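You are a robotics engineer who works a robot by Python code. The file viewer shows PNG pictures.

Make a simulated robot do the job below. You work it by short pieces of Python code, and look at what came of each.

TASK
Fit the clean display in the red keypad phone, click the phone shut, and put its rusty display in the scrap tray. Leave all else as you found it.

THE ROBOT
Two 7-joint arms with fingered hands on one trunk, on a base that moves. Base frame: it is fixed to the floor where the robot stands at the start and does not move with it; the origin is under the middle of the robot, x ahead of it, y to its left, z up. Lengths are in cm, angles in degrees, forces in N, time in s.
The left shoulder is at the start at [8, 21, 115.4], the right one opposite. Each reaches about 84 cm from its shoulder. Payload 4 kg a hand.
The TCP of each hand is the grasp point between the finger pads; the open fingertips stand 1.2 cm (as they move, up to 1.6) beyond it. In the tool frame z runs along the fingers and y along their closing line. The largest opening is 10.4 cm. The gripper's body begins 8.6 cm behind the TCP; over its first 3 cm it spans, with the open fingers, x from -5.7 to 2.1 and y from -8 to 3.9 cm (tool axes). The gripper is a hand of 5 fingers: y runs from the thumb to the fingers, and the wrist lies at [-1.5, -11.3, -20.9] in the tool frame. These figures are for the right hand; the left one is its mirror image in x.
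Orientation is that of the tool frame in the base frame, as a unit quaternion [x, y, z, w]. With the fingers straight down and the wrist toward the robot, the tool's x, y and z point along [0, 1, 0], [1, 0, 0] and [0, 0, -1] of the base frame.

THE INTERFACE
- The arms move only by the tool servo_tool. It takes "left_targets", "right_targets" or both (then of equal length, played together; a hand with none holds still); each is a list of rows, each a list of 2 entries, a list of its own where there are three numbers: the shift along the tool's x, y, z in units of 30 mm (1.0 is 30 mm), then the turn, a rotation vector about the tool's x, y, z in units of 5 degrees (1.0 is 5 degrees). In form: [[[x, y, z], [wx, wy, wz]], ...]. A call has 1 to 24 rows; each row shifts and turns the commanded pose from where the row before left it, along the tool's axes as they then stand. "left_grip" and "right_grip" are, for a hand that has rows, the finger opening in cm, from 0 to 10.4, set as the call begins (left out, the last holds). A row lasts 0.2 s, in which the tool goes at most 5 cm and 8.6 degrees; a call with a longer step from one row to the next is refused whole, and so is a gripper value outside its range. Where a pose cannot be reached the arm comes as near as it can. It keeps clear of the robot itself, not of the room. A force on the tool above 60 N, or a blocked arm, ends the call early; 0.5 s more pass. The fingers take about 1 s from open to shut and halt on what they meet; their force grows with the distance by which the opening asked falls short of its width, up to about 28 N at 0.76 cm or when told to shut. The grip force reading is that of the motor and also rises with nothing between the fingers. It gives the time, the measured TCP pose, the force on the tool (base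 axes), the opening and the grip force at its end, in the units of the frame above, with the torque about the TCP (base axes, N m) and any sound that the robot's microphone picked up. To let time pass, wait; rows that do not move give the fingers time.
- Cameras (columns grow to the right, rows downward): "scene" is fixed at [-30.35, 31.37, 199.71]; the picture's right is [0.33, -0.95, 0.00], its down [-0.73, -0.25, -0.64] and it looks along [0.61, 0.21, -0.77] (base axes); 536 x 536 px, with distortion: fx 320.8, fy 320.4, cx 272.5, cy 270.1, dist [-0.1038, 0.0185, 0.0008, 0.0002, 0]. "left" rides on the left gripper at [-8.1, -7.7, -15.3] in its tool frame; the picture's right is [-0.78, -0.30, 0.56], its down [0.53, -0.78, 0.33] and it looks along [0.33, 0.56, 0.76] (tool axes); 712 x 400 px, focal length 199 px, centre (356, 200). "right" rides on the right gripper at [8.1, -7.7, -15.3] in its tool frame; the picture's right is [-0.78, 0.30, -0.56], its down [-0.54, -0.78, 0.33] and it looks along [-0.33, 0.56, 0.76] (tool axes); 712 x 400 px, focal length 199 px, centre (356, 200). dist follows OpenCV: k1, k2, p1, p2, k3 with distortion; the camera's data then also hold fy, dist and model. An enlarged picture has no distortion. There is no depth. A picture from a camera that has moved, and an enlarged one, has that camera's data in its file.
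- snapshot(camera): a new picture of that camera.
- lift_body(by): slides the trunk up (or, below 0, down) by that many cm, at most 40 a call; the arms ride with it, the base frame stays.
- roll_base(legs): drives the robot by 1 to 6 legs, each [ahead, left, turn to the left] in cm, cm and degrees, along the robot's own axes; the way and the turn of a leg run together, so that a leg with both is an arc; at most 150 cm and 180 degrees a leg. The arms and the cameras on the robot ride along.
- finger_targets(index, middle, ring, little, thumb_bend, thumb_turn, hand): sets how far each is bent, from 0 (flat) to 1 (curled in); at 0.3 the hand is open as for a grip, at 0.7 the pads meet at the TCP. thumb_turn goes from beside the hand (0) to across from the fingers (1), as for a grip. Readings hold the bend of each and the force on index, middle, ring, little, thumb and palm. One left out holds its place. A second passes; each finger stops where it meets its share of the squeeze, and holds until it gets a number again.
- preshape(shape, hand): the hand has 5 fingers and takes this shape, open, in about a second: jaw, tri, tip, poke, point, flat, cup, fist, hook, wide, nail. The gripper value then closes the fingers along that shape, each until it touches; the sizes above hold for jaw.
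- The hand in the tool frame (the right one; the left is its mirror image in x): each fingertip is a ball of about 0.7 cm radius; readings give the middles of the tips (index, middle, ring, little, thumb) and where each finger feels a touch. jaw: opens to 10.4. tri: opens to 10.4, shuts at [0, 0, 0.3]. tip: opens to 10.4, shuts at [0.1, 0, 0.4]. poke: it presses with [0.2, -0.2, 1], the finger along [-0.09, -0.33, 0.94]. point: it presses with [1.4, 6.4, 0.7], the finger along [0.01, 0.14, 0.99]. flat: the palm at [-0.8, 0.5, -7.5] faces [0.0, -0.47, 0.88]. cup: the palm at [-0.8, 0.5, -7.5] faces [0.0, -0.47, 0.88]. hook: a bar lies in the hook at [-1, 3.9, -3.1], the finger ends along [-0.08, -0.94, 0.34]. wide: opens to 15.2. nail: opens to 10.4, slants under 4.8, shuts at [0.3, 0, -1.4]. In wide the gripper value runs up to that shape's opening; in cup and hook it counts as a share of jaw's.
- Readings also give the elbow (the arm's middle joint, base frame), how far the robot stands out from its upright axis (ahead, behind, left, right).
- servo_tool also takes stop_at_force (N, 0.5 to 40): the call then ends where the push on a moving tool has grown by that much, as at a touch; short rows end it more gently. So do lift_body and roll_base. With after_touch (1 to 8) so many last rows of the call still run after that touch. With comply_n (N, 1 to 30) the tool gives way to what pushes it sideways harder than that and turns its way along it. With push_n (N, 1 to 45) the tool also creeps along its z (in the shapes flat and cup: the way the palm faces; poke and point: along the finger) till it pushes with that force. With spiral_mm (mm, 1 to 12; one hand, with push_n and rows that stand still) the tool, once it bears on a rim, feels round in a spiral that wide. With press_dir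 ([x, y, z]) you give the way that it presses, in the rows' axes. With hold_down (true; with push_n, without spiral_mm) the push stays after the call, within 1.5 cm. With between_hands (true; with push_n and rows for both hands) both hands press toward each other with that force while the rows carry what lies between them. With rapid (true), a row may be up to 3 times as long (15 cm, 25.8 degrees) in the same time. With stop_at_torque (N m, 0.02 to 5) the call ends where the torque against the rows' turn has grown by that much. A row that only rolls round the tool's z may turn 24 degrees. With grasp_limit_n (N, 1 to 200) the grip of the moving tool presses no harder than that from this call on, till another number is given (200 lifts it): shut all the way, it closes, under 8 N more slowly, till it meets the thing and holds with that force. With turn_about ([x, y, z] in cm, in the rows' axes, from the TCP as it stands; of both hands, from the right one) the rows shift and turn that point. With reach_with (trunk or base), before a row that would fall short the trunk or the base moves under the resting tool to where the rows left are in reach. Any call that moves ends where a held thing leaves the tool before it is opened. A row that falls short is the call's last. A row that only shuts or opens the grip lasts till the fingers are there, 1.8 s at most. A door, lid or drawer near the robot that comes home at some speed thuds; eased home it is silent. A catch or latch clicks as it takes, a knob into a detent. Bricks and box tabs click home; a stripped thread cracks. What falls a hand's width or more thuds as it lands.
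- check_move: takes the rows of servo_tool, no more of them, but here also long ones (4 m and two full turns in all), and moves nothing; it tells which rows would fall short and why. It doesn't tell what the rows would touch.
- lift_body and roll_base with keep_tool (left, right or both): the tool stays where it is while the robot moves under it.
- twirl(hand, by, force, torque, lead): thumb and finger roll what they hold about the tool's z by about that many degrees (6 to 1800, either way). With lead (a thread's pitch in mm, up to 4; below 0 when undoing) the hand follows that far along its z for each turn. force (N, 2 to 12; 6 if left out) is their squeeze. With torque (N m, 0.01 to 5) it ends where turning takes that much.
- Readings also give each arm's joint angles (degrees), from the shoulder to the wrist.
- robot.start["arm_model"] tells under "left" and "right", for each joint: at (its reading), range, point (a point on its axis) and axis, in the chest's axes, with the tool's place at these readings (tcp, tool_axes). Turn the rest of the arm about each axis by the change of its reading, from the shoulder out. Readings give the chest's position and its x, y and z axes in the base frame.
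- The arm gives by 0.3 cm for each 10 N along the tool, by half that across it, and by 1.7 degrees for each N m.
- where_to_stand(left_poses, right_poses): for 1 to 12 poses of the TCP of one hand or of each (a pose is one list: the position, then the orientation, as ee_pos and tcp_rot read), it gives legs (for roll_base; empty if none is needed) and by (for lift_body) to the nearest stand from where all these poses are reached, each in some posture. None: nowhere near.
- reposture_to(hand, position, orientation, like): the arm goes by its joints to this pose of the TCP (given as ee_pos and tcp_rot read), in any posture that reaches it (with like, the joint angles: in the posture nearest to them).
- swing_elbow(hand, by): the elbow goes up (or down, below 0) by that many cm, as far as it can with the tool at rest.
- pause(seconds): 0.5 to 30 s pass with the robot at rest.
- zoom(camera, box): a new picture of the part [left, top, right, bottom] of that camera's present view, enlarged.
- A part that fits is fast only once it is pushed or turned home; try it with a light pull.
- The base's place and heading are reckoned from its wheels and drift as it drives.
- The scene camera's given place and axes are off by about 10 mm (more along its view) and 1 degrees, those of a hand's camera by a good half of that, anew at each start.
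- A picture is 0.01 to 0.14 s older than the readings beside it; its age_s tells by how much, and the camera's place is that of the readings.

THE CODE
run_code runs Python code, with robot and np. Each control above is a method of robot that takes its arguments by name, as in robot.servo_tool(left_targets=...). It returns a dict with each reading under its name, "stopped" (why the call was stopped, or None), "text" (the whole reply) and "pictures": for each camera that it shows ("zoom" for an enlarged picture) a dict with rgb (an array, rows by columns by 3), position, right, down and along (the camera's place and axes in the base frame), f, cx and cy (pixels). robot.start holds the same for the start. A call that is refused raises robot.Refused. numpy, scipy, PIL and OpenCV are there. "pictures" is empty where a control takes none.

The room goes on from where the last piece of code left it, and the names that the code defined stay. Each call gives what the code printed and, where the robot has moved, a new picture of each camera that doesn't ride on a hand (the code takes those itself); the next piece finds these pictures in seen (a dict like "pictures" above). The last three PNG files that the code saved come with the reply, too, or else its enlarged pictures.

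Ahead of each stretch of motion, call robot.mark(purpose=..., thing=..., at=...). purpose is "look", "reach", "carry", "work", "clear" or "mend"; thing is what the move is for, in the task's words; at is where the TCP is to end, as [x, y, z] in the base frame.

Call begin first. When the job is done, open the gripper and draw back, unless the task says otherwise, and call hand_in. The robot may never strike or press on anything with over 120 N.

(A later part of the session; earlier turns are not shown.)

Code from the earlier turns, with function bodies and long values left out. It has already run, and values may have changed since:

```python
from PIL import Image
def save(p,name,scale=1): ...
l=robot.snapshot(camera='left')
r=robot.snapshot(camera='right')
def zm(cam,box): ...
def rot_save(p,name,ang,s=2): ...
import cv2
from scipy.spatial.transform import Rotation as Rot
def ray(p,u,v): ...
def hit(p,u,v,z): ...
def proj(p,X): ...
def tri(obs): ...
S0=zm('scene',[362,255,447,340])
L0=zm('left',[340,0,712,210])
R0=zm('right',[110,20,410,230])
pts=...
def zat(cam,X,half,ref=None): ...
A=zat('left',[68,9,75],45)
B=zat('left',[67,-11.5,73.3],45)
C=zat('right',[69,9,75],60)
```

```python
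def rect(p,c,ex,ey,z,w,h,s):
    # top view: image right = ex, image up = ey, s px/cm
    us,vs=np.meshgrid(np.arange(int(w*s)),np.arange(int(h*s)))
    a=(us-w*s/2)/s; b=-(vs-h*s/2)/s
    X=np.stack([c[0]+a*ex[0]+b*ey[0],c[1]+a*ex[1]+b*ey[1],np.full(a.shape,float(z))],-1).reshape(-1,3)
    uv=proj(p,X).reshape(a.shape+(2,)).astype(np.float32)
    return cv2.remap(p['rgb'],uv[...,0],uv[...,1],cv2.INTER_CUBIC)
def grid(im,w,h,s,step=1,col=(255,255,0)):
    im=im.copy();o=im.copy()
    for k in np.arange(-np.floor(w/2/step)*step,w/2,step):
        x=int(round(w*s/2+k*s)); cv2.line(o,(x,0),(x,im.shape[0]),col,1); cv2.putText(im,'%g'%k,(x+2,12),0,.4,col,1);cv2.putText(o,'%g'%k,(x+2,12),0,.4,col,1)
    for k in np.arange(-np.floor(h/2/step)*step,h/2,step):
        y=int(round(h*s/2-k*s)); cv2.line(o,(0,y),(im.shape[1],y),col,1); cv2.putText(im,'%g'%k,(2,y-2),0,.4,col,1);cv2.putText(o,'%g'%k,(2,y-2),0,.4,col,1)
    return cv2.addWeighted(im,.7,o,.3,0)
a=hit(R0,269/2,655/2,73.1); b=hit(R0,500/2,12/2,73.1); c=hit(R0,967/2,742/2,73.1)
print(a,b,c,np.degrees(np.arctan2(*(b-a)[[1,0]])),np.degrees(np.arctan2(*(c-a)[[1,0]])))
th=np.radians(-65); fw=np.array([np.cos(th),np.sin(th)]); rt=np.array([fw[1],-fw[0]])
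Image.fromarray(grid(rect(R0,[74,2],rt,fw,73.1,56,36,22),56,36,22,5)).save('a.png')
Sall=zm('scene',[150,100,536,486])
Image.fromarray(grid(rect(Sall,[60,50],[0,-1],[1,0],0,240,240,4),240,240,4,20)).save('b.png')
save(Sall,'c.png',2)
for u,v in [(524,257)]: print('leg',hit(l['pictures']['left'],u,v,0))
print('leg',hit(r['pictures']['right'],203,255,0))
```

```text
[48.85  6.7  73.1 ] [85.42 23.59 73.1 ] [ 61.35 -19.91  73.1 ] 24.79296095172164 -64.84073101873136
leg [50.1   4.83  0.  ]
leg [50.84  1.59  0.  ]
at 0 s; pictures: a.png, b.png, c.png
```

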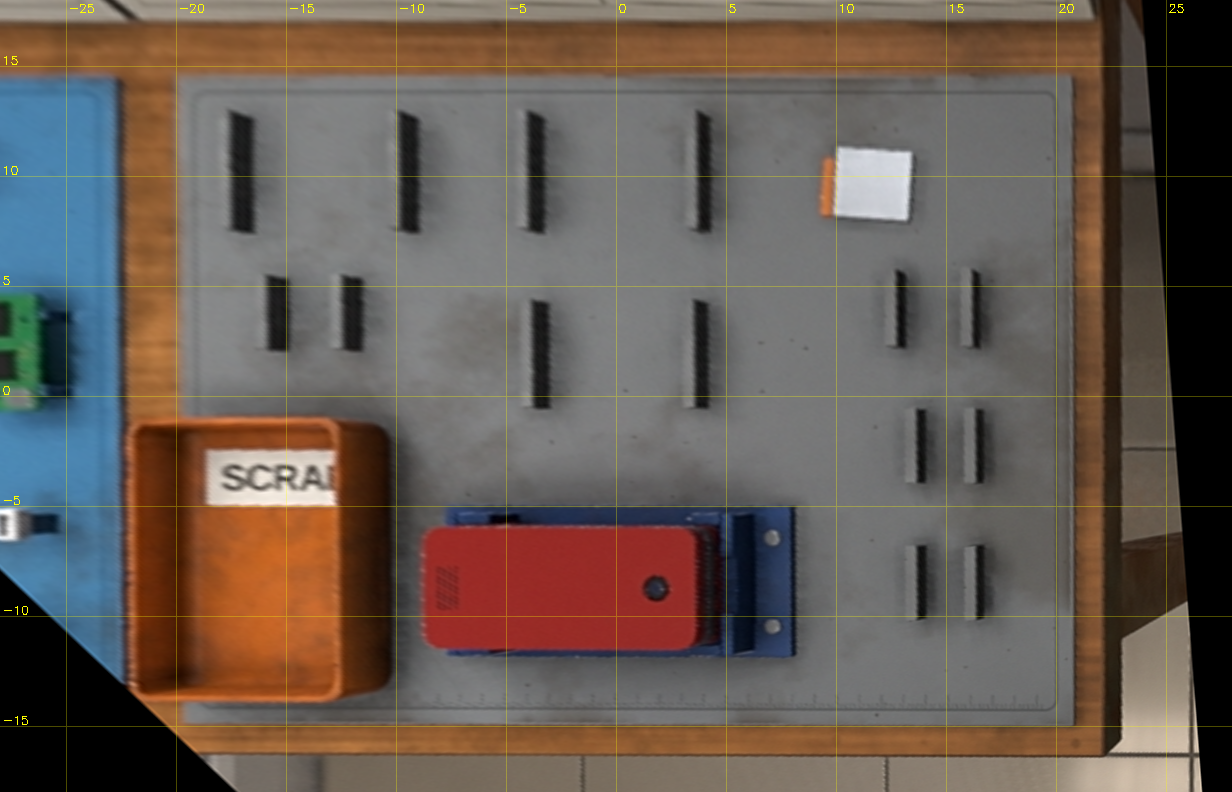

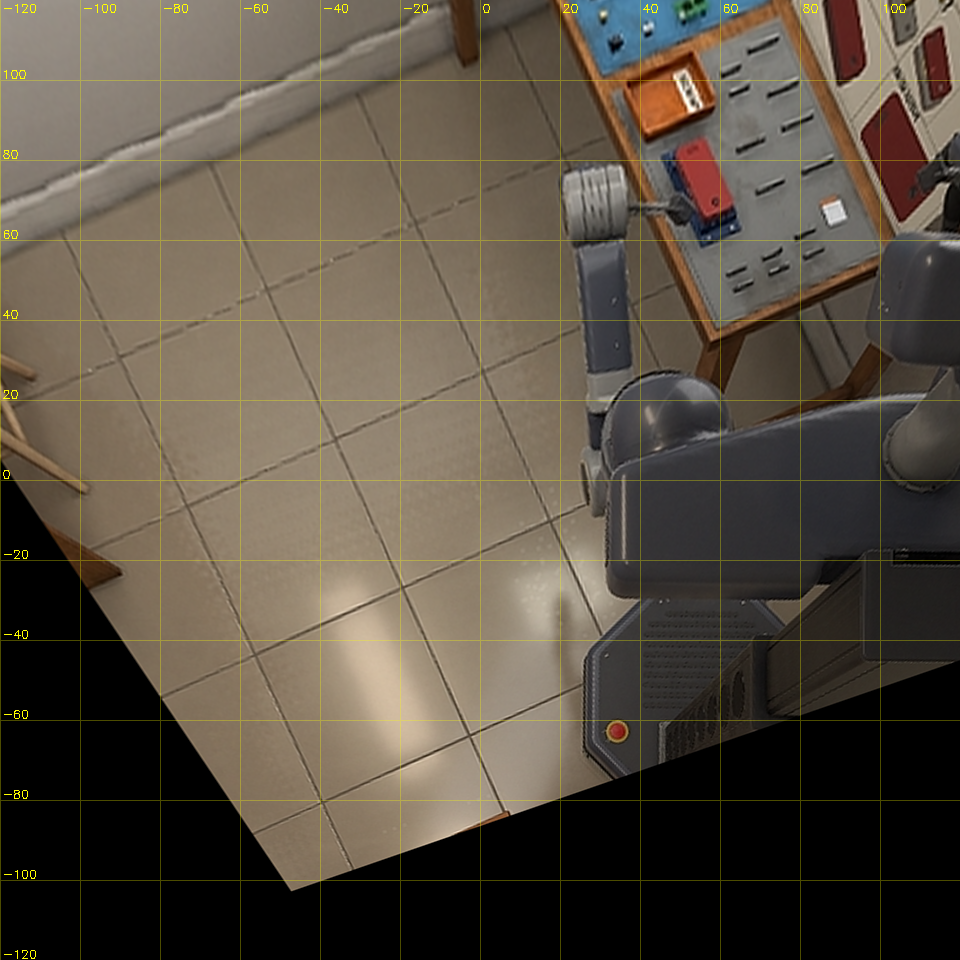

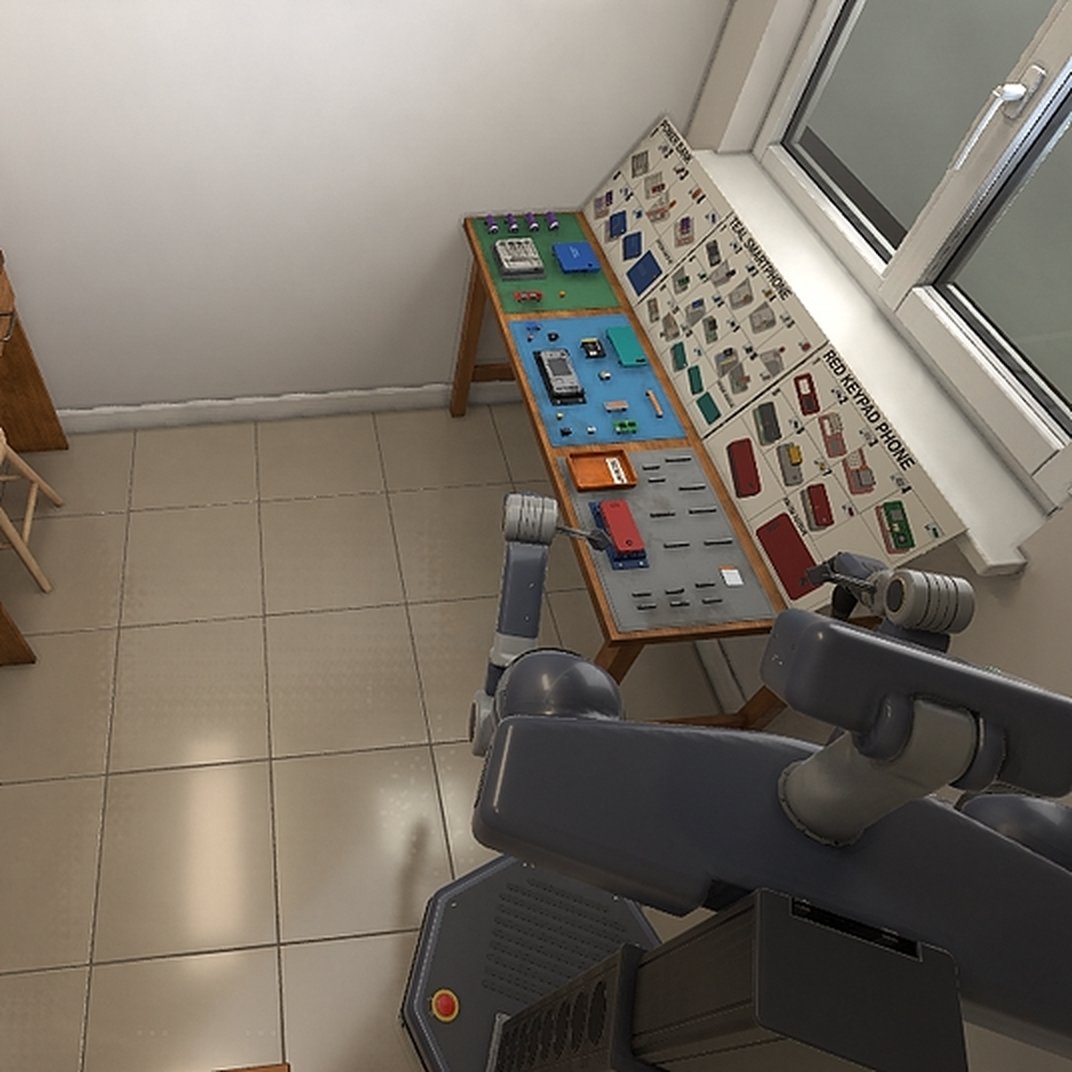

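```python
def leg_to(cur,tgt):
    dth=np.radians(tgt[2]-cur[2]); d=np.array(tgt[:2])-np.array(cur[:2])
    a=-np.radians(cur[2])-dth/2
    v=np.array([[np.cos(a),-np.sin(a)],[np.sin(a),np.cos(a)]])@d
    if abs(dth)>1e-6: v=v*(dth/2)/np.sin(dth/2)
    return [float(v[0]),float(v[1]),float(np.degrees(dth))]
lg=leg_to([0.34,-0.08,0.2],[20.1,35.6,-32.5]); print(lg)
robot.mark(purpose='reach',thing='red keypad phone',at=[64,-0.5,96.8])
st=robot.roll_base(legs=[lg]); print(st['text'])
cur=st['robot x, y, heading']
if st['stopped'] is None and np.hypot(cur[0]-20.1,cur[1]-35.6)<3:
    lg=leg_to(cur,[58.3,49.9,-65]); print(lg)
    st=robot.roll_base(legs=[lg]); print(st['text'])
save(robot.snapshot(camera='left')['pictures']['left'],'b.png',1.5)
save(robot.snapshot(camera='right')['pictures']['right'],'c.png',1.5)
```

```text
[9.179788781287263, 40.31315621976438, -32.7]
time: 3.0
left_ee_pos: [77.89, 30.96, 88.06]
left_tcp_rot: [0.876, 0.483, -0.001, -0.001]
left_wrist_force: [0.5, -0.2, 0.7]
left_wrist_torque: [0.0, -0.01, 0.01]
left_finger_gap: 10.38
left_grip_force: 0.1
left_shape: jaw
left_bend: [0.3, 0.3, 0.3, 0.3, 0.3, 0.97]
left_finger forces: [0.0, 0.0, 0.1, 0.0, 0.1, 0.1]
left_fingertips: [[-0.62, 5.84, 0.26], [1.06, 5.88, 0.44], [2.77, 5.99, 0.02], [4.28, 5.71, -1.92], [0.01, -5.92, 0.17]]
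left_joint angles: [12.2, 26.4, -0.6, 105.7, 7.2, -95.7, -8.4]
left_elbow: [49.28, 45.53, 87.56]
right_ee_pos: [53.01, -3.17, 96.77]
right_tcp_rot: [0.876, 0.482, -0.001, -0.001]
right_wrist_force: [-0.2, -0.1, -0.3]
right_wrist_torque: [-0.03, 0.03, -0.02]
right_finger_gap: 10.36
right_grip_force: 0.1
right_shape: jaw
right_bend: [0.3, 0.3, 0.3, 0.3, 0.3, 0.97]
right_finger forces: [0.0, 0.0, 0.0, 0.1, 0.1, 0.0]
right_fingertips: [[0.6, 5.77, 0.31], [-1.15, 5.96, 0.4], [-2.77, 5.86, -0.02], [-4.38, 5.79, -1.85], [0.02, -5.93, 0.19]]
right_joint angles: [-2.6, 37.7, -4.7, 114.2, -1.7, -115.0, 6.0]
right_elbow: [30.54, 5.99, 90.34]
trunk travel left (down, up): [-52.9, 31.1]
robot x, y, heading: [20.37, 36.0, -32.4]
stands out: [59.0, 27.0, 32.4, 27.7]
chest position: [20.73, 36.19, 115.26]
chest axes: [[0.8455, -0.534, -0.0026], [0.534, 0.8455, -0.0007], [0.0026, -0.0008, 1.0]]
[14.789987699289775, 38.182433148924524, -32.6]
time: 5.9
left_ee_pos: [104.04, 14.89, 88.18]
left_tcp_rot: [0.975, 0.222, -0.002, -0.002]
left_wrist_force: [-0.5, 0.0, 0.2]
left_wrist_torque: [0.01, 0.04, 0.04]
left_finger_gap: 10.38
left_grip_force: 0.0
left_shape: jaw
left_bend: [0.3, 0.3, 0.3, 0.3, 0.3, 0.97]
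left_finger forces: [0.0, 0.0, 0.0, 0.0, 0.1, 0.0]
left_fingertips: [[-0.62, 5.84, 0.26], [1.06, 5.88, 0.44], [2.77, 5.99, 0.02], [4.28, 5.71, -1.92], [0.01, -5.92, 0.17]]
left_joint angles: [12.2, 26.5, -0.6, 105.7, 7.2, -95.7, -8.4]
left_elbow: [87.82, 42.96, 87.87]
right_ee_pos: [64.8, -0.8, 96.69]
right_tcp_rot: [0.975, 0.221, -0.001, -0.001]
right_wrist_force: [0.8, 0.3, -0.4]
right_wrist_torque: [0.02, 0.01, -0.02]
right_finger_gap: 10.36
right_grip_force: 0.0
right_shape: jaw
right_bend: [0.3, 0.3, 0.3, 0.3, 0.3, 0.97]
right_finger forces: [0.1, 0.0, 0.1, 0.1, 0.0, 0.1]
right_fingertips: [[0.6, 5.77, 0.31], [-1.15, 5.96, 0.4], [-2.77, 5.86, -0.02], [-4.38, 5.79, -1.85], [0.02, -5.93, 0.19]]
right_joint angles: [-2.6, 37.7, -4.7, 114.2, -1.7, -115.0, 6.0]
right_elbow: [50.89, 18.49, 90.4]
trunk travel left (down, up): [-52.9, 31.1]
robot x, y, heading: [58.17, 50.03, -64.3]
stands out: [59.0, 27.0, 32.4, 27.7]
chest position: [58.6, 49.68, 115.34]
chest axes: [[0.4319, -0.9019, -0.0027], [0.9019, 0.4319, -0.0008], [0.0018, -0.0021, 1.0]]
at 6 s; pictures: scene, b.png, c.png
```

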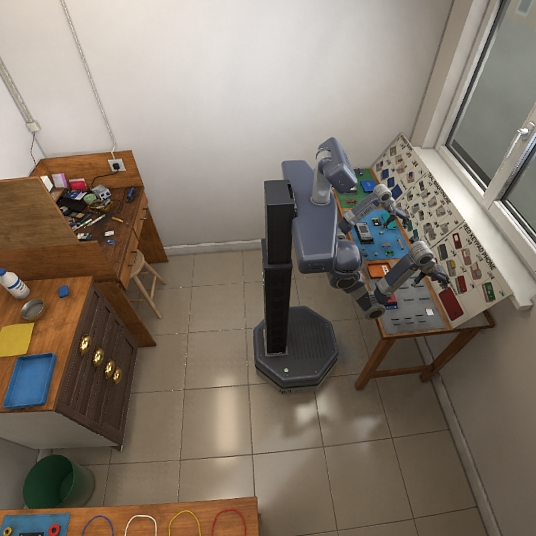

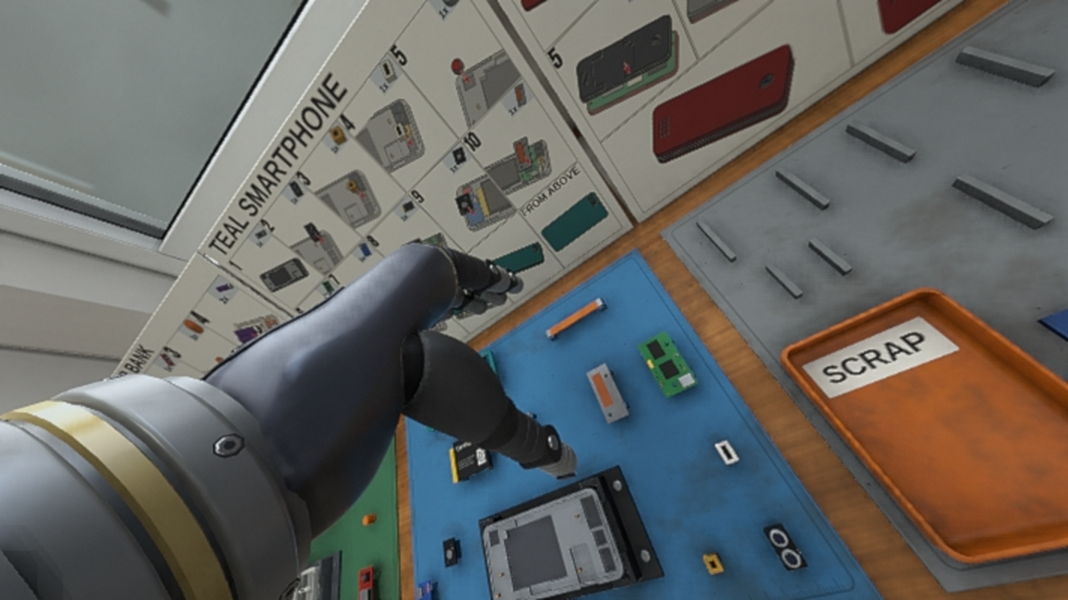

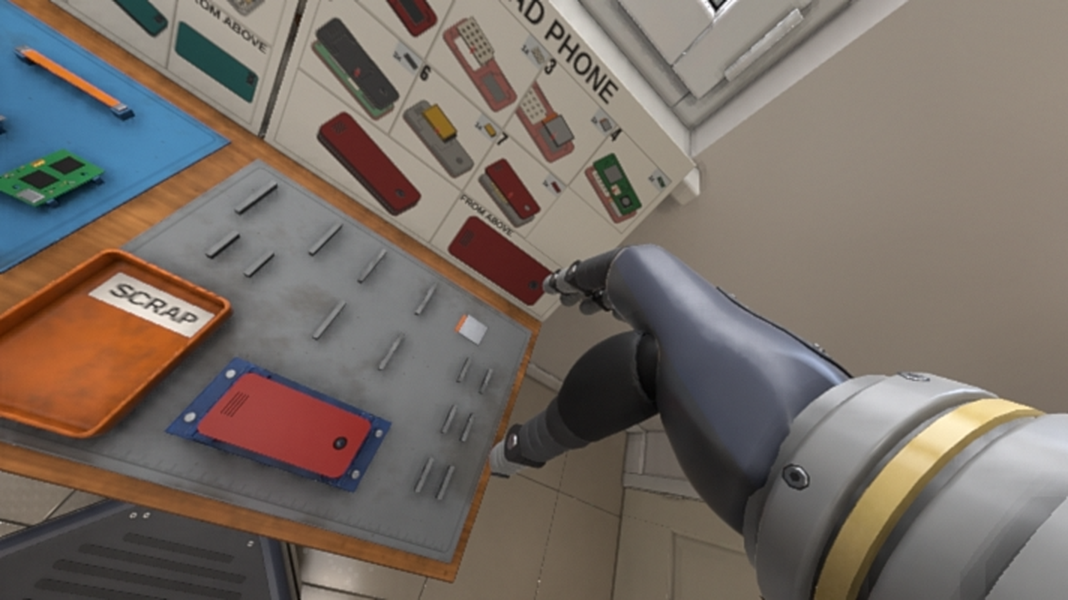

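```python
import time
t0=time.time()
VIEWS={}
def Rtool(st,h): return Rot.from_quat(st[h+'_tcp_rot']).as_matrix()
def tiles(cam,name,box=(0,0,712,400),zoomf=5):
    s=robot.snapshot(camera=cam); base=s['pictures'][cam]
    w=712/zoomf;h=400/zoomf
    nx=int(np.ceil((box[2]-box[0]-w)/(w*.9)))+1; ny=int(np.ceil((box[3]-box[1]-h)/(h*.9)))+1
    T=[]
    for y in np.linspace(box[1],max(box[1],box[3]-h),max(ny,1)):
        for x in np.linspace(box[0],max(box[0],box[2]-w),max(nx,1)):
            T.append(zm(cam,[x,y,x+w,y+h]))
    VIEWS[name]=dict(base=base,tiles=T,cam=cam,st=dict(st))
    return VIEWS[name]
V=tiles('right','R1',box=(60,90,380,390))
print(time.time()-t0,len(V['tiles']))
print({k:v for k,v in V['base'].items() if k!='rgb'})
for t in V['tiles'][:4]: print(t['f'],t['cx'],t['cy'],t['position'],t['along'])
np.set_printoptions(precision=4); print(V['base']['right'],V['base']['down'],V['base']['along'],V['base']['position']); print(st['right_tcp_rot'],st['right_ee_pos']); np.set_printoptions(precision=2)
print(robot.snapshot(camera='right').keys())
```

```text
12.440989017486572 15
{'position': array([ 68.9 ,   9.58, 111.95]), 'right': array([-0.57, -0.6 ,  0.56]), 'down': array([-0.82,  0.47, -0.33]), 'along': array([-0.06, -0.64, -0.76]), 'f': 199.3, 'cx': 356.0, 'cy': 200.0, 'age_s': 0.031}
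996.3 1480.0 550.0 [ 68.9    9.58 111.95] [-0.06 -0.64 -0.76]
996.3 1036.0 550.0 [ 68.9    9.58 111.95] [-0.06 -0.64 -0.76]
996.3 592.0 550.0 [ 68.9    9.58 111.95] [-0.06 -0.64 -0.76]
996.3 1480.0 275.0 [ 68.9    9.58 111.95] [-0.06 -0.64 -0.76]
[-0.5704 -0.6041  0.5566] [-0.819   0.4698 -0.3294] [-0.0625 -0.6437 -0.7627] [ 68.9    9.58 111.95]
[0.975, 0.221, -0.001, -0.001] [64.8, -0.8, 96.69]
dict_keys(['stopped', 'text', 'taken', 'pictures'])
at 6 s; pictures: 039_zoom.png, 040_zoom.png, 041_zoom.png
```

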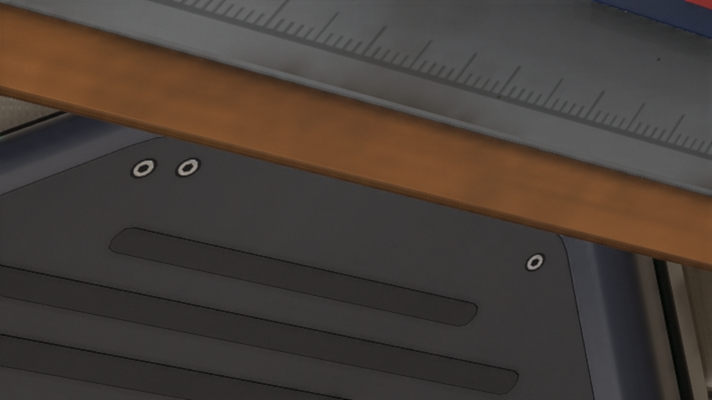

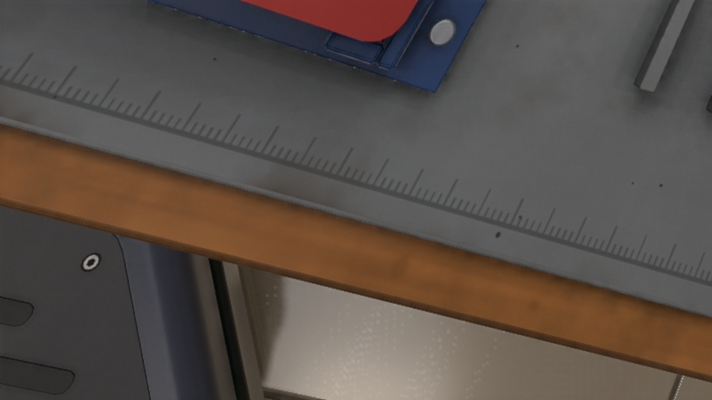

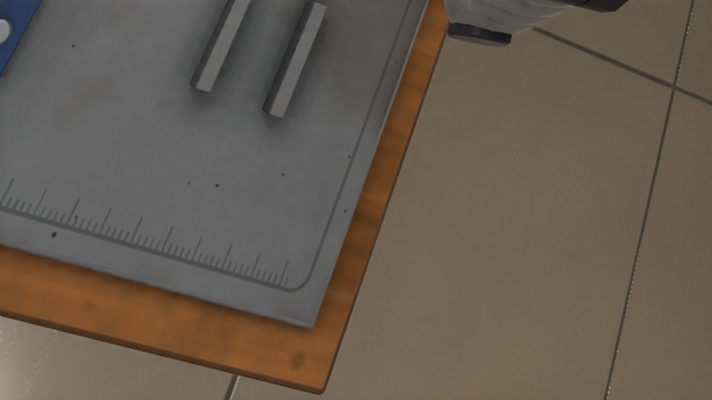

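```python
def mosaic(V):
    T=V['tiles']; f=T[0]['f']; k=f/V['base']['f']
    W,H=int(round(712*k)),int(round(400*k)); cx,cy=356*k,200*k
    acc=np.zeros((H,W,3),np.float32); wt=np.zeros((H,W),np.float32)
    for t in T:
        s=f/t['f']
        M=np.array([[s,0,cx-s*t['cx']],[0,s,cy-s*t['cy']]])
        w=np.minimum.outer(np.minimum(np.arange(400)+1,400-np.arange(400)),np.minimum(np.arange(712)+1,712-np.arange(712))).astype(np.float32)
        w=np.maximum(w-2,0.01)
        ww=cv2.warpAffine(w,M,(W,H)); acc+=cv2.warpAffine(t['rgb'].astype(np.float32),M,(W,H),flags=cv2.INTER_CUBIC,borderMode=cv2.BORDER_REPLICATE)*ww[...,None]; wt+=ww
    bg=cv2.resize(V['base']['rgb'],(W,H),interpolation=cv2.INTER_CUBIC).astype(np.float32)
    im=np.where(wt[...,None]>0.005,acc/np.maximum(wt,1e-6)[...,None],bg)
    p=dict(V['base']); p.update(rgb=np.clip(im,0,255).astype(np.uint8),f=f,cx=cx,cy=cy)
    V['p']=p; del V['tiles']
    return p
pR1=mosaic(VIEWS['R1'])
pL1=mosaic(tiles('left','L1',box=(420,0,712,400)))
th=np.radians(-64.3); fw=np.array([np.cos(th),np.sin(th)]); rt=np.array([fw[1],-fw[0]])
Image.fromarray(grid(rect(pR1,[74,2],rt,fw,73.1,46,34,30),46,34,30,5)).save('a.png')
Image.fromarray(grid(rect(pL1,[74,2],rt,fw,73.1,46,34,30),46,34,30,5)).save('b.png')
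Image.fromarray(pR1['rgb'][1100:1750,500:1400]).resize((1800,1300),Image.LANCZOS).save('c.png')
```

```text
at 6 s; pictures: a.png, b.png, c.png
```

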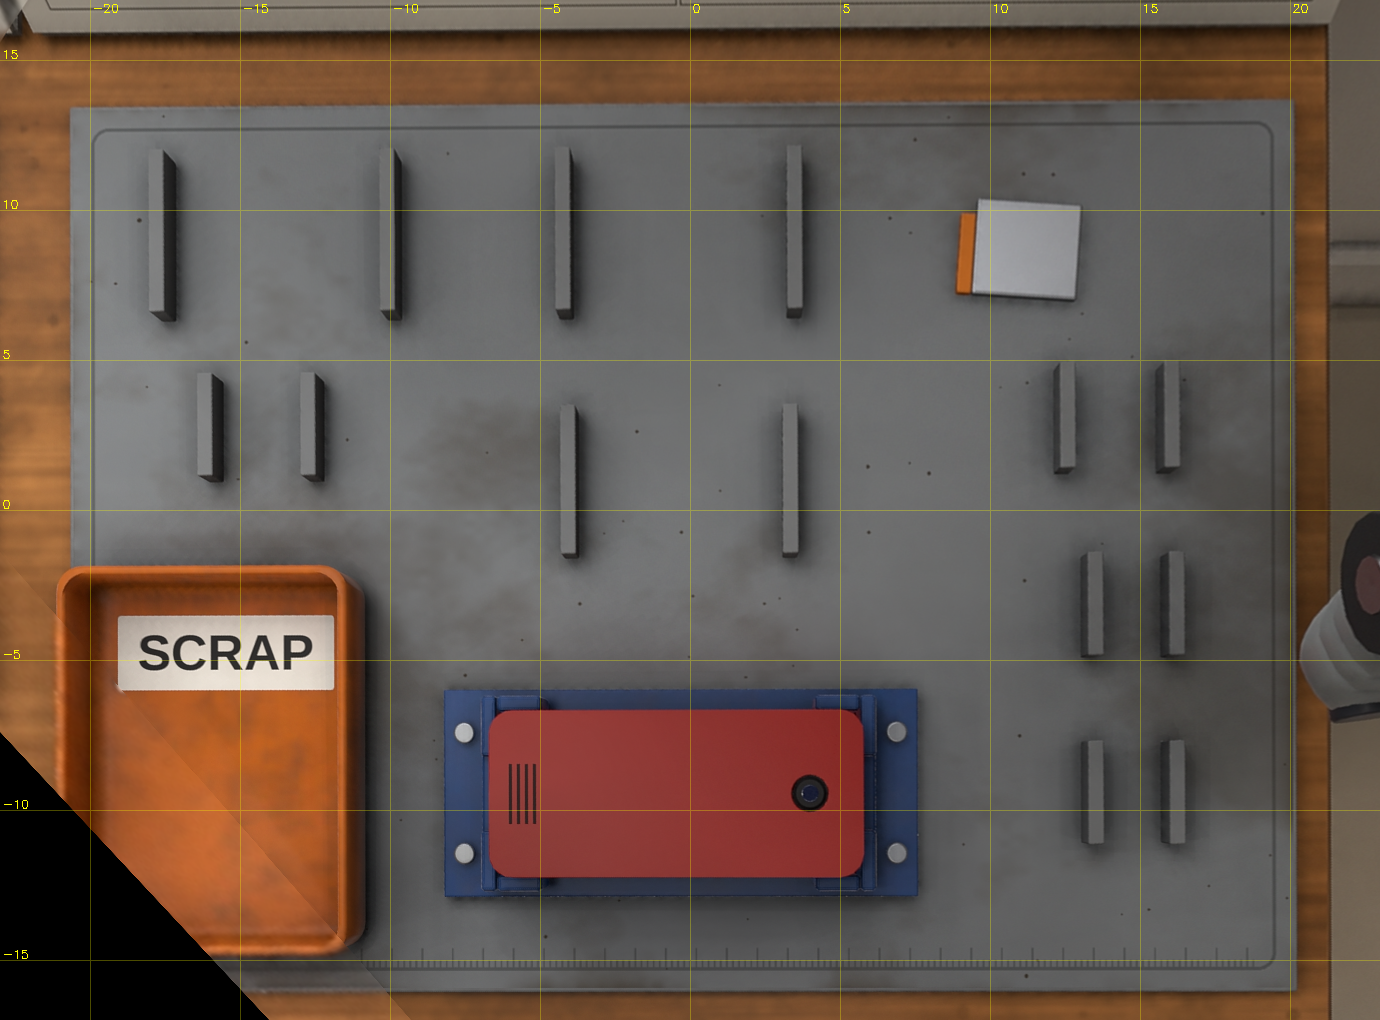

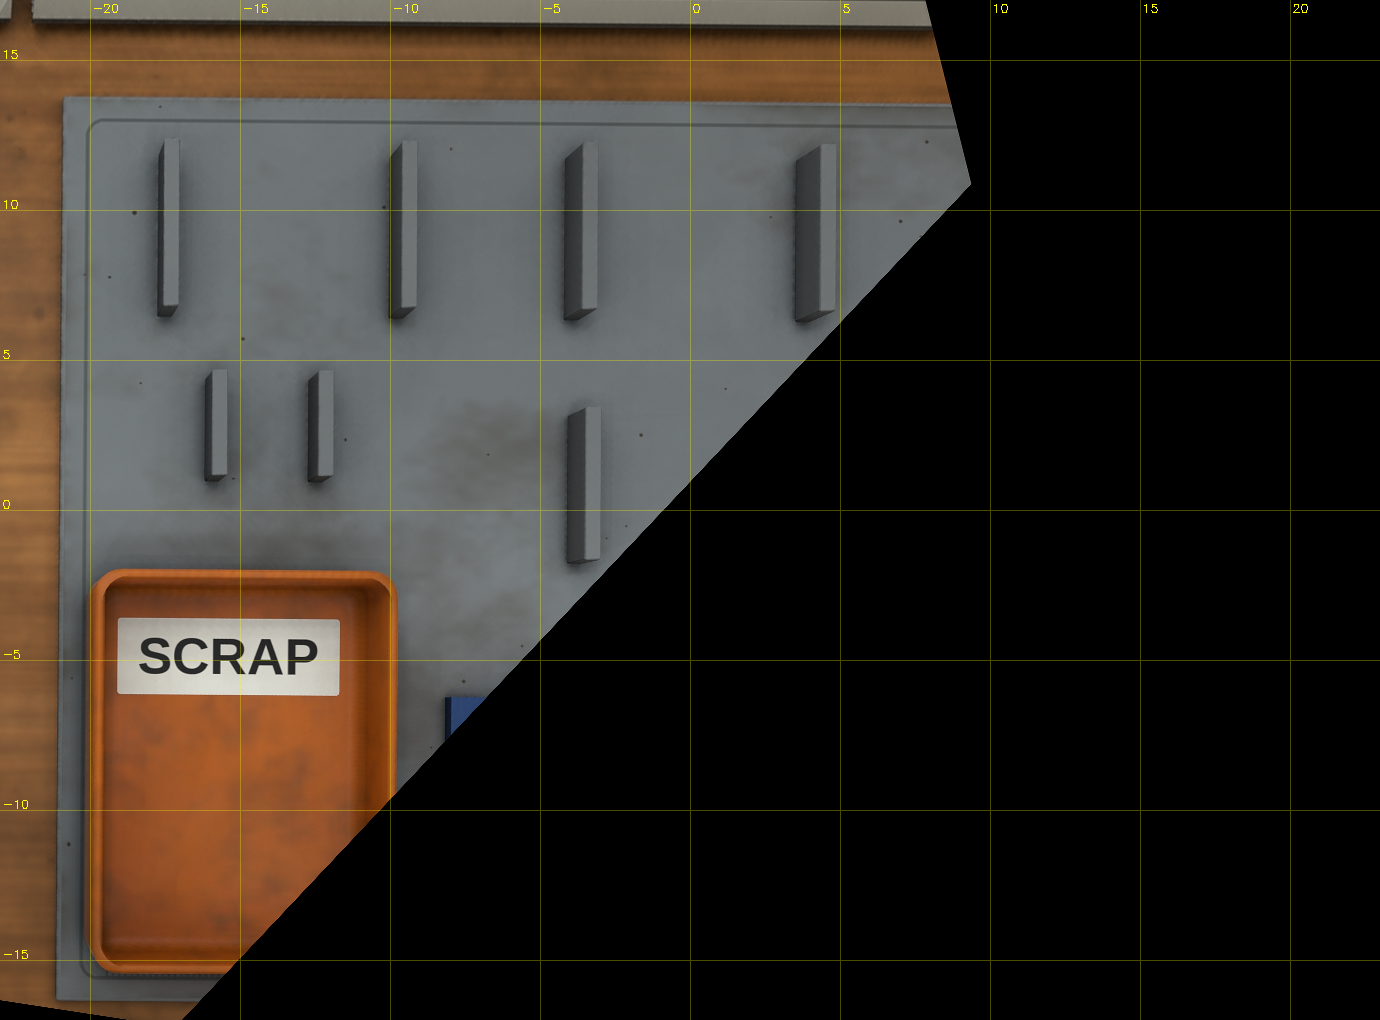

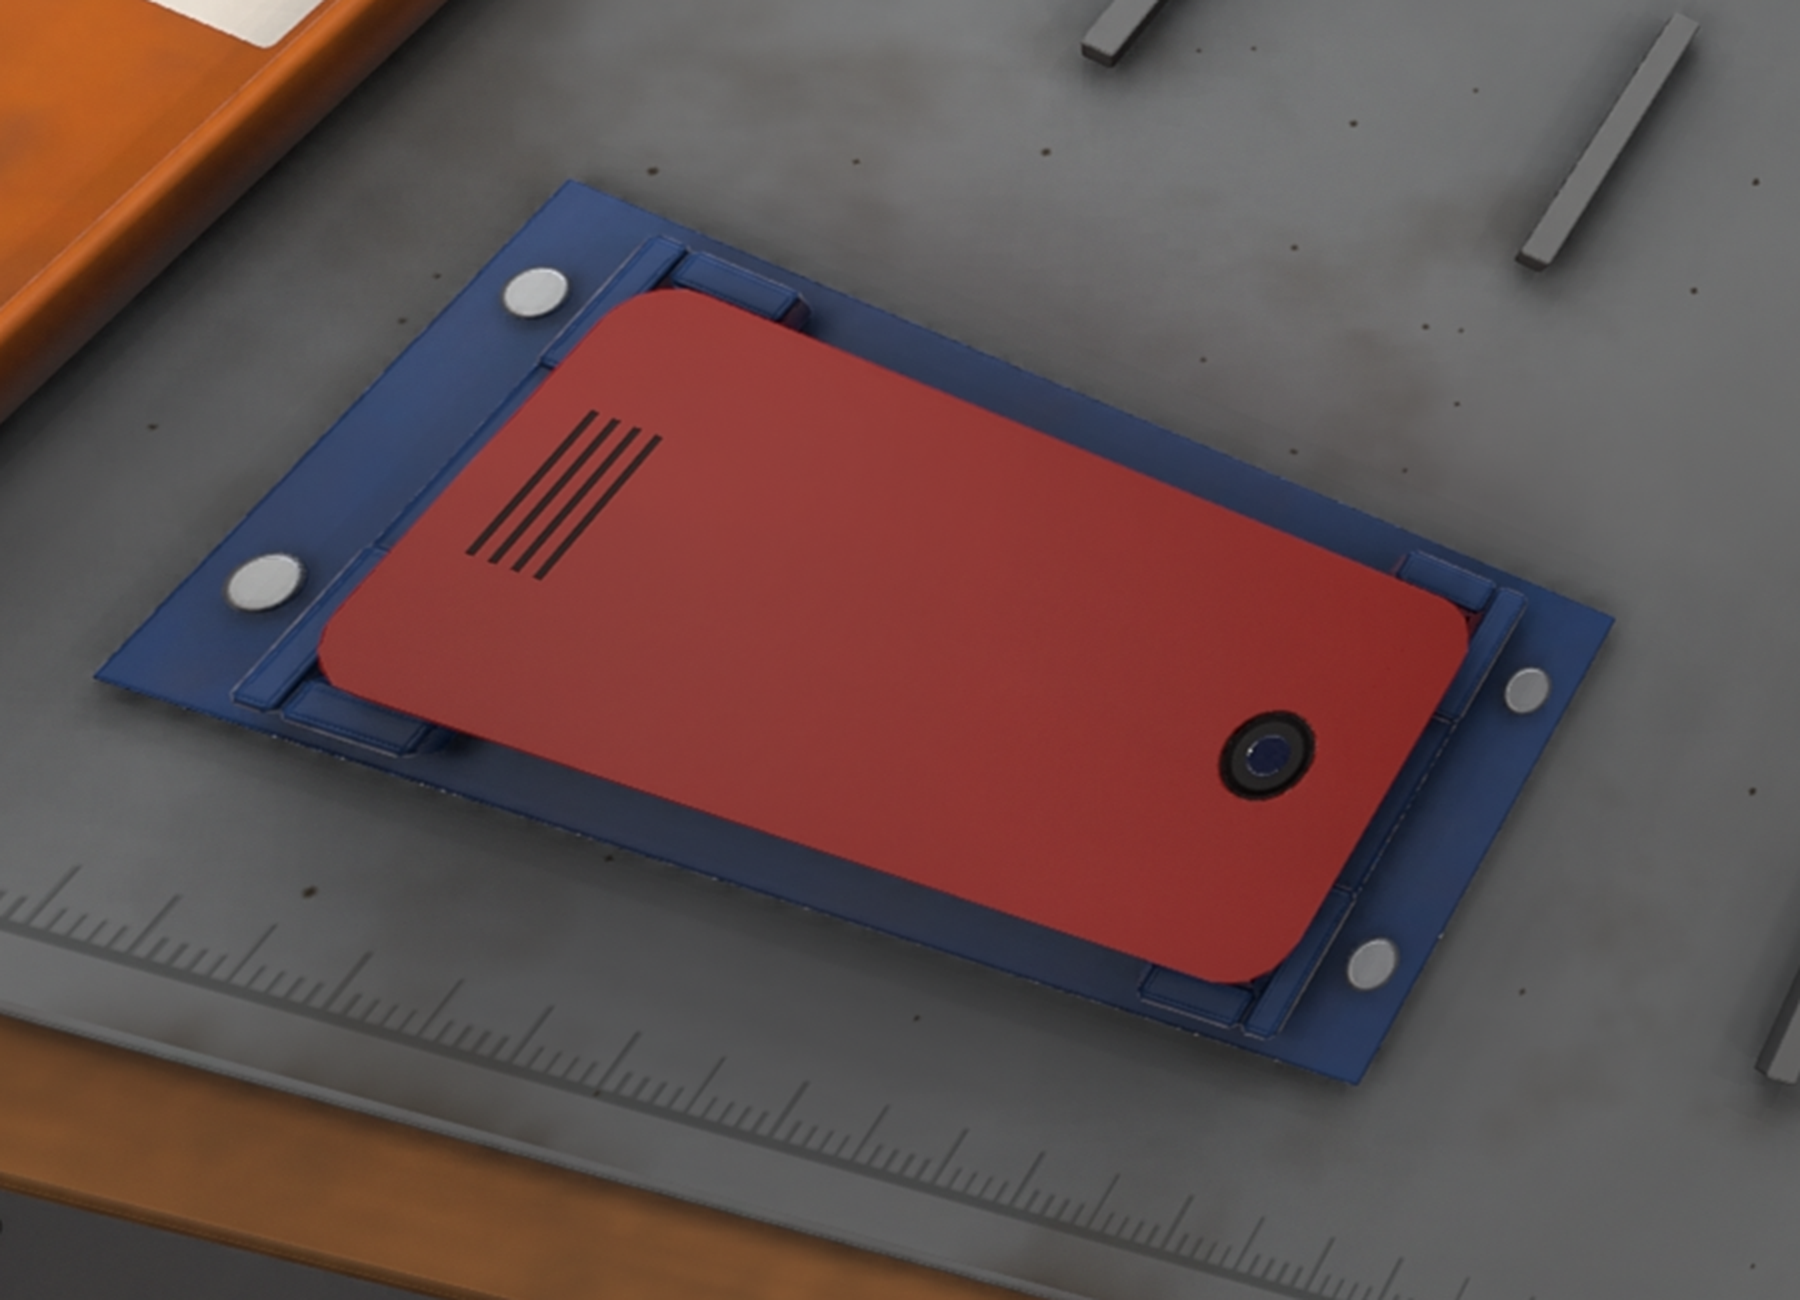

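```python
O=np.array([74.,2.,0.])
def setW(deg):
    global th,fw,rt,RW
    th=np.radians(deg); fw=np.array([np.cos(th),np.sin(th),0]); rt=np.array([fw[1],-fw[0],0]); RW=np.array([rt,fw,[0,0,1]]).T
setW(-64.3)
def W2B(w): return O+RW@np.array(w,float)
def B2W(b): return (np.array(b,float)-O)@RW
def Rdown(yaw=0,pitch=0,roll=0):
    # yaw about up, pitch about rt, roll about fw (degrees)
    R0_=np.array([[-1,0,0],[0,1,0],[0,0,-1.]]).T
    return RW@Rot.from_euler('xyz',[pitch,roll,yaw],degrees=True).as_matrix()@R0_
CMD={h:[np.array(st[h+'_ee_pos']),Rtool(st,h)] for h in ('left','right')}
def resync(h): CMD[h]=[np.array(st[h+'_ee_pos']),Rtool(st,h)]
def rows_for(h,poses,start=None):
    p,R=start or CMD[h]; rows=[]
    for q,Q in poses:
        rows.append([[float(x) for x in R.T@(q-p)/3.0],[float(x) for x in Rot.from_matrix(R.T@Q).as_rotvec(degrees=True)/5.0]]); p,R=q,Q
    return rows
def path(h,wps,R=None,v=3.5,rad=1.5,n=None):
    # wps in work frame; rounded corners, eased speed
    p0,R0_=CMD[h]; R=R0_ if R is None else R
    P=[p0]+[W2B(w) for w in wps]; pts=[P[0]]
    for i in range(1,len(P)-1):
        a,b,c=P[i-1],P[i],P[i+1]
        r1=min(rad,np.linalg.norm(a-b)*(.5 if i>1 else .7)); r2=min(rad,np.linalg.norm(c-b)*(.5 if i<len(P)-2 else .7))
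        A=b+(a-b)/np.linalg.norm(a-b)*r1; C=b+(c-b)/np.linalg.norm(c-b)*r2
        pts+=[(1-t)**2*A+2*t*(1-t)*b+t*t*C for t in np.linspace(0,1,12)]
    pts.append(P[-1]); pts=np.array(pts)
    s=np.r_[0,np.cumsum(np.linalg.norm(np.diff(pts,axis=0),axis=1))]; L=s[-1]
    rv=Rot.from_matrix(R0_.T@R).as_rotvec()
    if n is None: n=int(min(24,max(1,np.ceil(max(L/v,np.degrees(np.linalg.norm(rv))/8)*1.3))))
    t=np.arange(1,n+1)/n; e=0.45*t+0.55*(3*t*t-2*t**3)
    return [(np.array([np.interp(k*L,s,pts[:,j]) for j in range(3)]) if L>1e-9 else p0.copy(),R0_@Rot.from_rotvec(rv*k).as_matrix()) for k in e]
def brief(h='right'):
    R=Rtool(st,h); e=Rot.from_matrix(RW.T@R@np.diag([-1,1,-1.])).as_euler('xyz',degrees=True)
    print(h,'t',st['time'],'W',B2W(st[h+'_ee_pos']),'cmd',B2W(CMD[h][0]),'pitch/roll/yaw',e,'F_W',np.array(st[h+'_wrist_force'])@RW,'T_W',np.array(st[h+'_wrist_torque'])@RW,'gap',st[h+'_finger_gap'],'gf',st[h+'_grip_force'],'ff',st[h+'_finger forces'],'stopped',st['stopped'])
    print('  tips',st[h+'_fingertips'],'joints',st[h+'_joint angles'])
    known=('left_','right_','time','trunk travel','robot x','stands out','chest ')
    for ln in st['text'].split('\n'):
        if not ln.startswith(known) or (ln.startswith(h) and ln.split(':')[0] not in robot.start): print('  >',ln)
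def run(h,poses,grip=None,hold=0,quiet=False,**kw):
    global st
    rows=rows_for(h,poses)+[[[0,0,0],[0,0,0]]]*hold
    a={h+'_targets':rows}
    if grip is not None: a[h+'_grip']=float(grip)
    st=robot.servo_tool(**a,**kw)
    if poses: CMD[h]=[poses[-1][0].copy(),poses[-1][1].copy()]
    if st['stopped'] or 'push_n' in kw or 'comply_n' in kw: resync(h)
    if not quiet: brief(h)
    return st
def mark(purpose,thing,w): robot.mark(purpose=purpose,thing=thing,at=[float(round(x,2)) for x in W2B(w)])
# cover corners in the top view, carried to their height
for nm,(a_,b_) in dict(c=((489+864)/2,(710+877)/2)).items():
    X=W2B([(a_-690)/30,(510-b_)/30,73.1]); uv=proj(pR1,X)[0]; print(B2W(hit(pR1,*uv,76.0)))
mark('reach','back cover of the red keypad phone',[-0.1,-9.4,82])
st=robot.preshape(shape='tri',hand='right'); brief()
run('right',path('right',[[-0.1,-9.4,82]],Rdown()),grip=7.0)
pR2=mosaic(tiles('right','R2',box=(100,0,560,400)))
save(VIEWS['R2']['base'],'a.png',2)
```

```text
[-0.32 -9.42 76.  ]
right t 6.8 W [ 9.67 -1.45 96.73] cmd [ 9.5  -1.47 96.69] pitch/roll/yaw [-0.11  0.03 -0.16] F_W [-0.9   0.21 -0.2 ] T_W [-0.01 -0.02  0.  ] gap 10.21 gf 0.0 ff [0.0, 0.0, 0.1, 0.0, 0.0, 0.0] stopped None
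  tips [[0.84, 5.78, 0.33], [-0.95, 5.91, 0.4], [-2.47, -0.67, -5.26], [-3.7, -0.75, -5.66], [0.07, -6.04, 0.22]] joints [-2.6, 37.7, -4.7, 114.3, -1.7, -115.0, 6.0]
right t 9.6 W [ 0.01 -9.44 82.01] cmd [-0.1 -9.4 82. ] pitch/roll/yaw [-0.11  0.03 -0.16] F_W [ 0.18 -0.31 -0.3 ] T_W [0.02 0.   0.01] gap 6.95 gf 0.1 ff [0.0, 0.0, 0.0, 0.0, 0.0, 0.1] stopped None
  tips [[0.9, 4.23, 0.33], [-0.8, 4.1, 0.37], [-2.44, -0.65, -5.61], [-3.6, -0.75, -6.22], [-0.04, -4.37, 0.27]] joints [-16.0, 4.5, -16.2, 117.8, -17.6, -89.8, 27.4]
  > right joints allow a turn about the tool's z of: [50.0, -240.0]
at 10 s; pictures: scene, a.png
```

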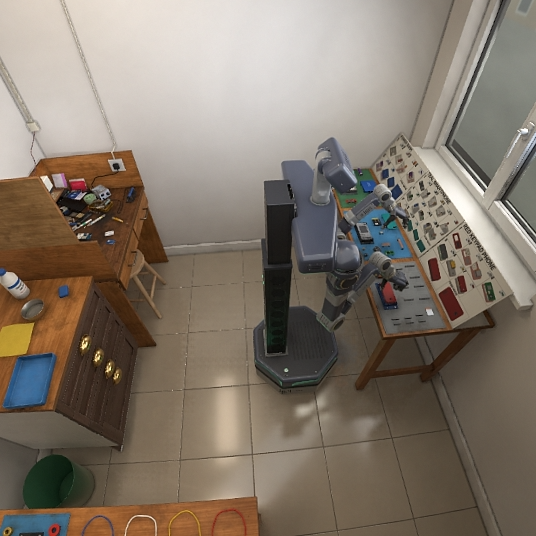

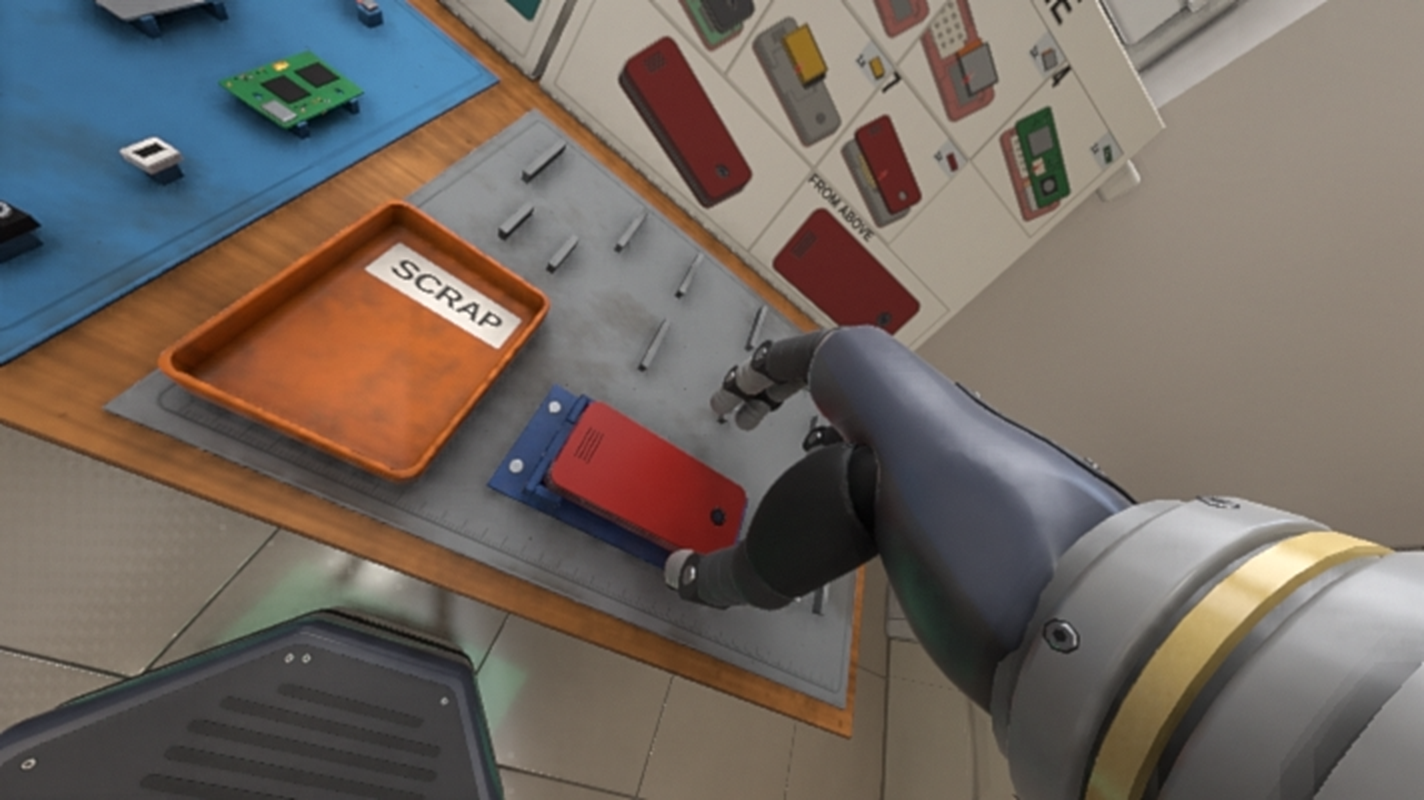

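```python
from scipy import ndimage as ndi
from scipy.optimize import least_squares
CAL={'right':np.zeros(6),'left':np.zeros(6)}   # rotvec (deg, camera axes), shift (cm, camera axes)
def camR(p):
    M=np.array([p['right'],p['down'],p['along']]).T; U,_,Vt=np.linalg.svd(M); return U@Vt
def cal(p,cam,c=None):
    c=CAL[cam] if c is None else c
    M=camR(p); M2=M@Rot.from_rotvec(c[:3],degrees=True).as_matrix()
    q=dict(p); q.update(position=p['position']+M@c[3:6],right=M2[:,0],down=M2[:,1],along=M2[:,2]); return q
def VP(name): return cal(VIEWS[name]['p'],VIEWS[name]['cam'])
def top(p,cw,z,w,h,s): return rect(p,W2B([cw[0],cw[1],0]),rt,fw,z,w,h,s)
ZM=73.1
def specks(name):
    p=VP(name); s=40;w,h=42,31;c=(0,-1.2)
    im=top(p,c,ZM,w,h,s); g=im.astype(np.float32).mean(2)
    bg=cv2.medianBlur(g.astype(np.uint8),21).astype(np.float32); bg=cv2.GaussianBlur(bg,(0,0),3)
    d=(bg-cv2.GaussianBlur(g,(0,0),1.2))/np.maximum(bg,20)
    sat=im.max(2).astype(int)-im.min(2)
    out=[]
    for y,x in zip(*np.where((d==ndi.maximum_filter(d,9))&(d>0.09))):
        if min(x,y)<14 or x>=w*s-14 or y>=h*s-14: continue
        yy,xx=np.mgrid[-11:12,-11:12]; rr=np.hypot(xx,yy); P=d[y-11:y+12,x-11:x+12]
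        ring=(rr>6.5)&(rr<11)
        if np.abs(P[ring]).max()>0.06 or np.median(sat[y-11:y+12,x-11:x+12][ring])>22 or bg[y,x]<45: continue
        wv=np.maximum(P-0.35*d[y,x],0)*(rr<6); ux=x+(wv*xx).sum()/wv.sum(); uy=y+(wv*yy).sum()/wv.sum()
        W_=[c[0]+(ux-w*s/2)/s,c[1]-(uy-h*s/2)/s,ZM]
        out.append(np.r_[W_[:2],proj(p,W2B(W_))[0]])
    return np.array(out)
for n in ('R1','L1','R2'):
    VIEWS[n]['sp']=specks(n); print(n,len(VIEWS[n]['sp']))
ref=VIEWS['R1']['sp']
for n in ('L1','R2'):
    a=VIEWS[n]['sp']
    for q in a:
        d=np.linalg.norm(ref[:,:2]-q[:2],axis=1); j=d.argmin()
        if d[j]<0.6: print(n,j,ref[j,:2],q[:2]-ref[j,:2])
Image.fromarray(grid(top(VP('R2'),(0,0),73.1,46,34,30),46,34,30,5)).save('a.png')
p=VP('R2'); im=p['rgb'].copy()
Rt=Rtool(st,'right')
for t in st['right_fingertips']:
    X=np.array(st['right_ee_pos'])+Rt@np.array(t); u,v=proj(p,X)[0]; rr=0.7*p['f']/np.dot(X-p['position'],p['along'])
    cv2.circle(im,(int(u),int(v)),int(rr),(0,255,0),1); cv2.circle(im,(int(u),int(v)),2,(0,255,0),-1)
Image.fromarray(im[800:1600,1200:2200]).resize((1500,1200),Image.LANCZOS).save('b.png')
```

```text
R1 49
L1 14
R2 34
L1 0 [ 7.49 12.36] [ 0.39 -0.08]
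L1 1 [-8.08 11.9 ] [0.1  0.15]
L1 4 [2.39 9.82] [ 0.28 -0.04]
L1 5 [6.65 9.74] [ 0.35 -0.11]
L1 7 [-19.16   7.56] [-0.2   0.21]
L1 10 [-14.8   5.6] [-0.11  0.11]
L1 14 [-18.12   4.12] [-0.21  0.12]
L1 13 [0.97 4.18] [ 0.2  -0.13]
L1 16 [-1.78  2.63] [ 0.14 -0.12]
L1 17 [-11.44   2.36] [-0.06 -0.  ]
L1 18 [-6.78  1.93] [ 0.04 -0.07]
L1 24 [-2.24 -0.35] [ 0.1  -0.17]
L1 38 [-7.51 -5.5 ] [-0.05 -0.2 ]
R2 7 [-19.16   7.56] [-0.16  0.56]
R2 10 [-14.8   5.6] [-0.09  0.56]
R2 14 [-18.12   4.12] [-0.14  0.51]
R2 17 [-11.44   2.36] [-0.03  0.52]
R2 18 [-6.78  1.93] [0.05 0.54]
R2 22 [-15.08   1.04] [-0.09  0.48]
R2 23 [0.99 0.66] [0.21 0.56]
R2 24 [-2.24 -0.35] [0.14 0.52]
R2 25 [-0.3  -0.73] [0.18 0.53]
R2 24 [-2.24 -0.35] [-0.51  0.11]
R2 30 [ 0.08 -2.85] [0.19 0.49]
R2 31 [ 2.97 -2.93] [0.26 0.5 ]
R2 31 [ 2.97 -2.93] [-0.26  0.32]
R2 32 [-3.69 -3.11] [0.11 0.46]
R2 34 [ 3.56 -3.97] [0.27 0.48]
R2 35 [-5.61 -4.32] [0.08 0.43]
R2 38 [-7.51 -5.5 ] [0.04 0.41]
R2 41 [-8.54 -7.67] [0.02 0.37]
R2 41 [-8.54 -7.67] [ 0.1  -0.27]
R2 42 [ -9.65 -10.32] [0.01 0.32]
R2 45 [ 15.28 -13.3 ] [-0.37  0.17]
R2 47 [  1.91 -13.62] [0.23 0.3 ]
R2 48 [ -4.83 -14.21] [0.09 0.27]
at 10 s; pictures: a.png, b.png
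```

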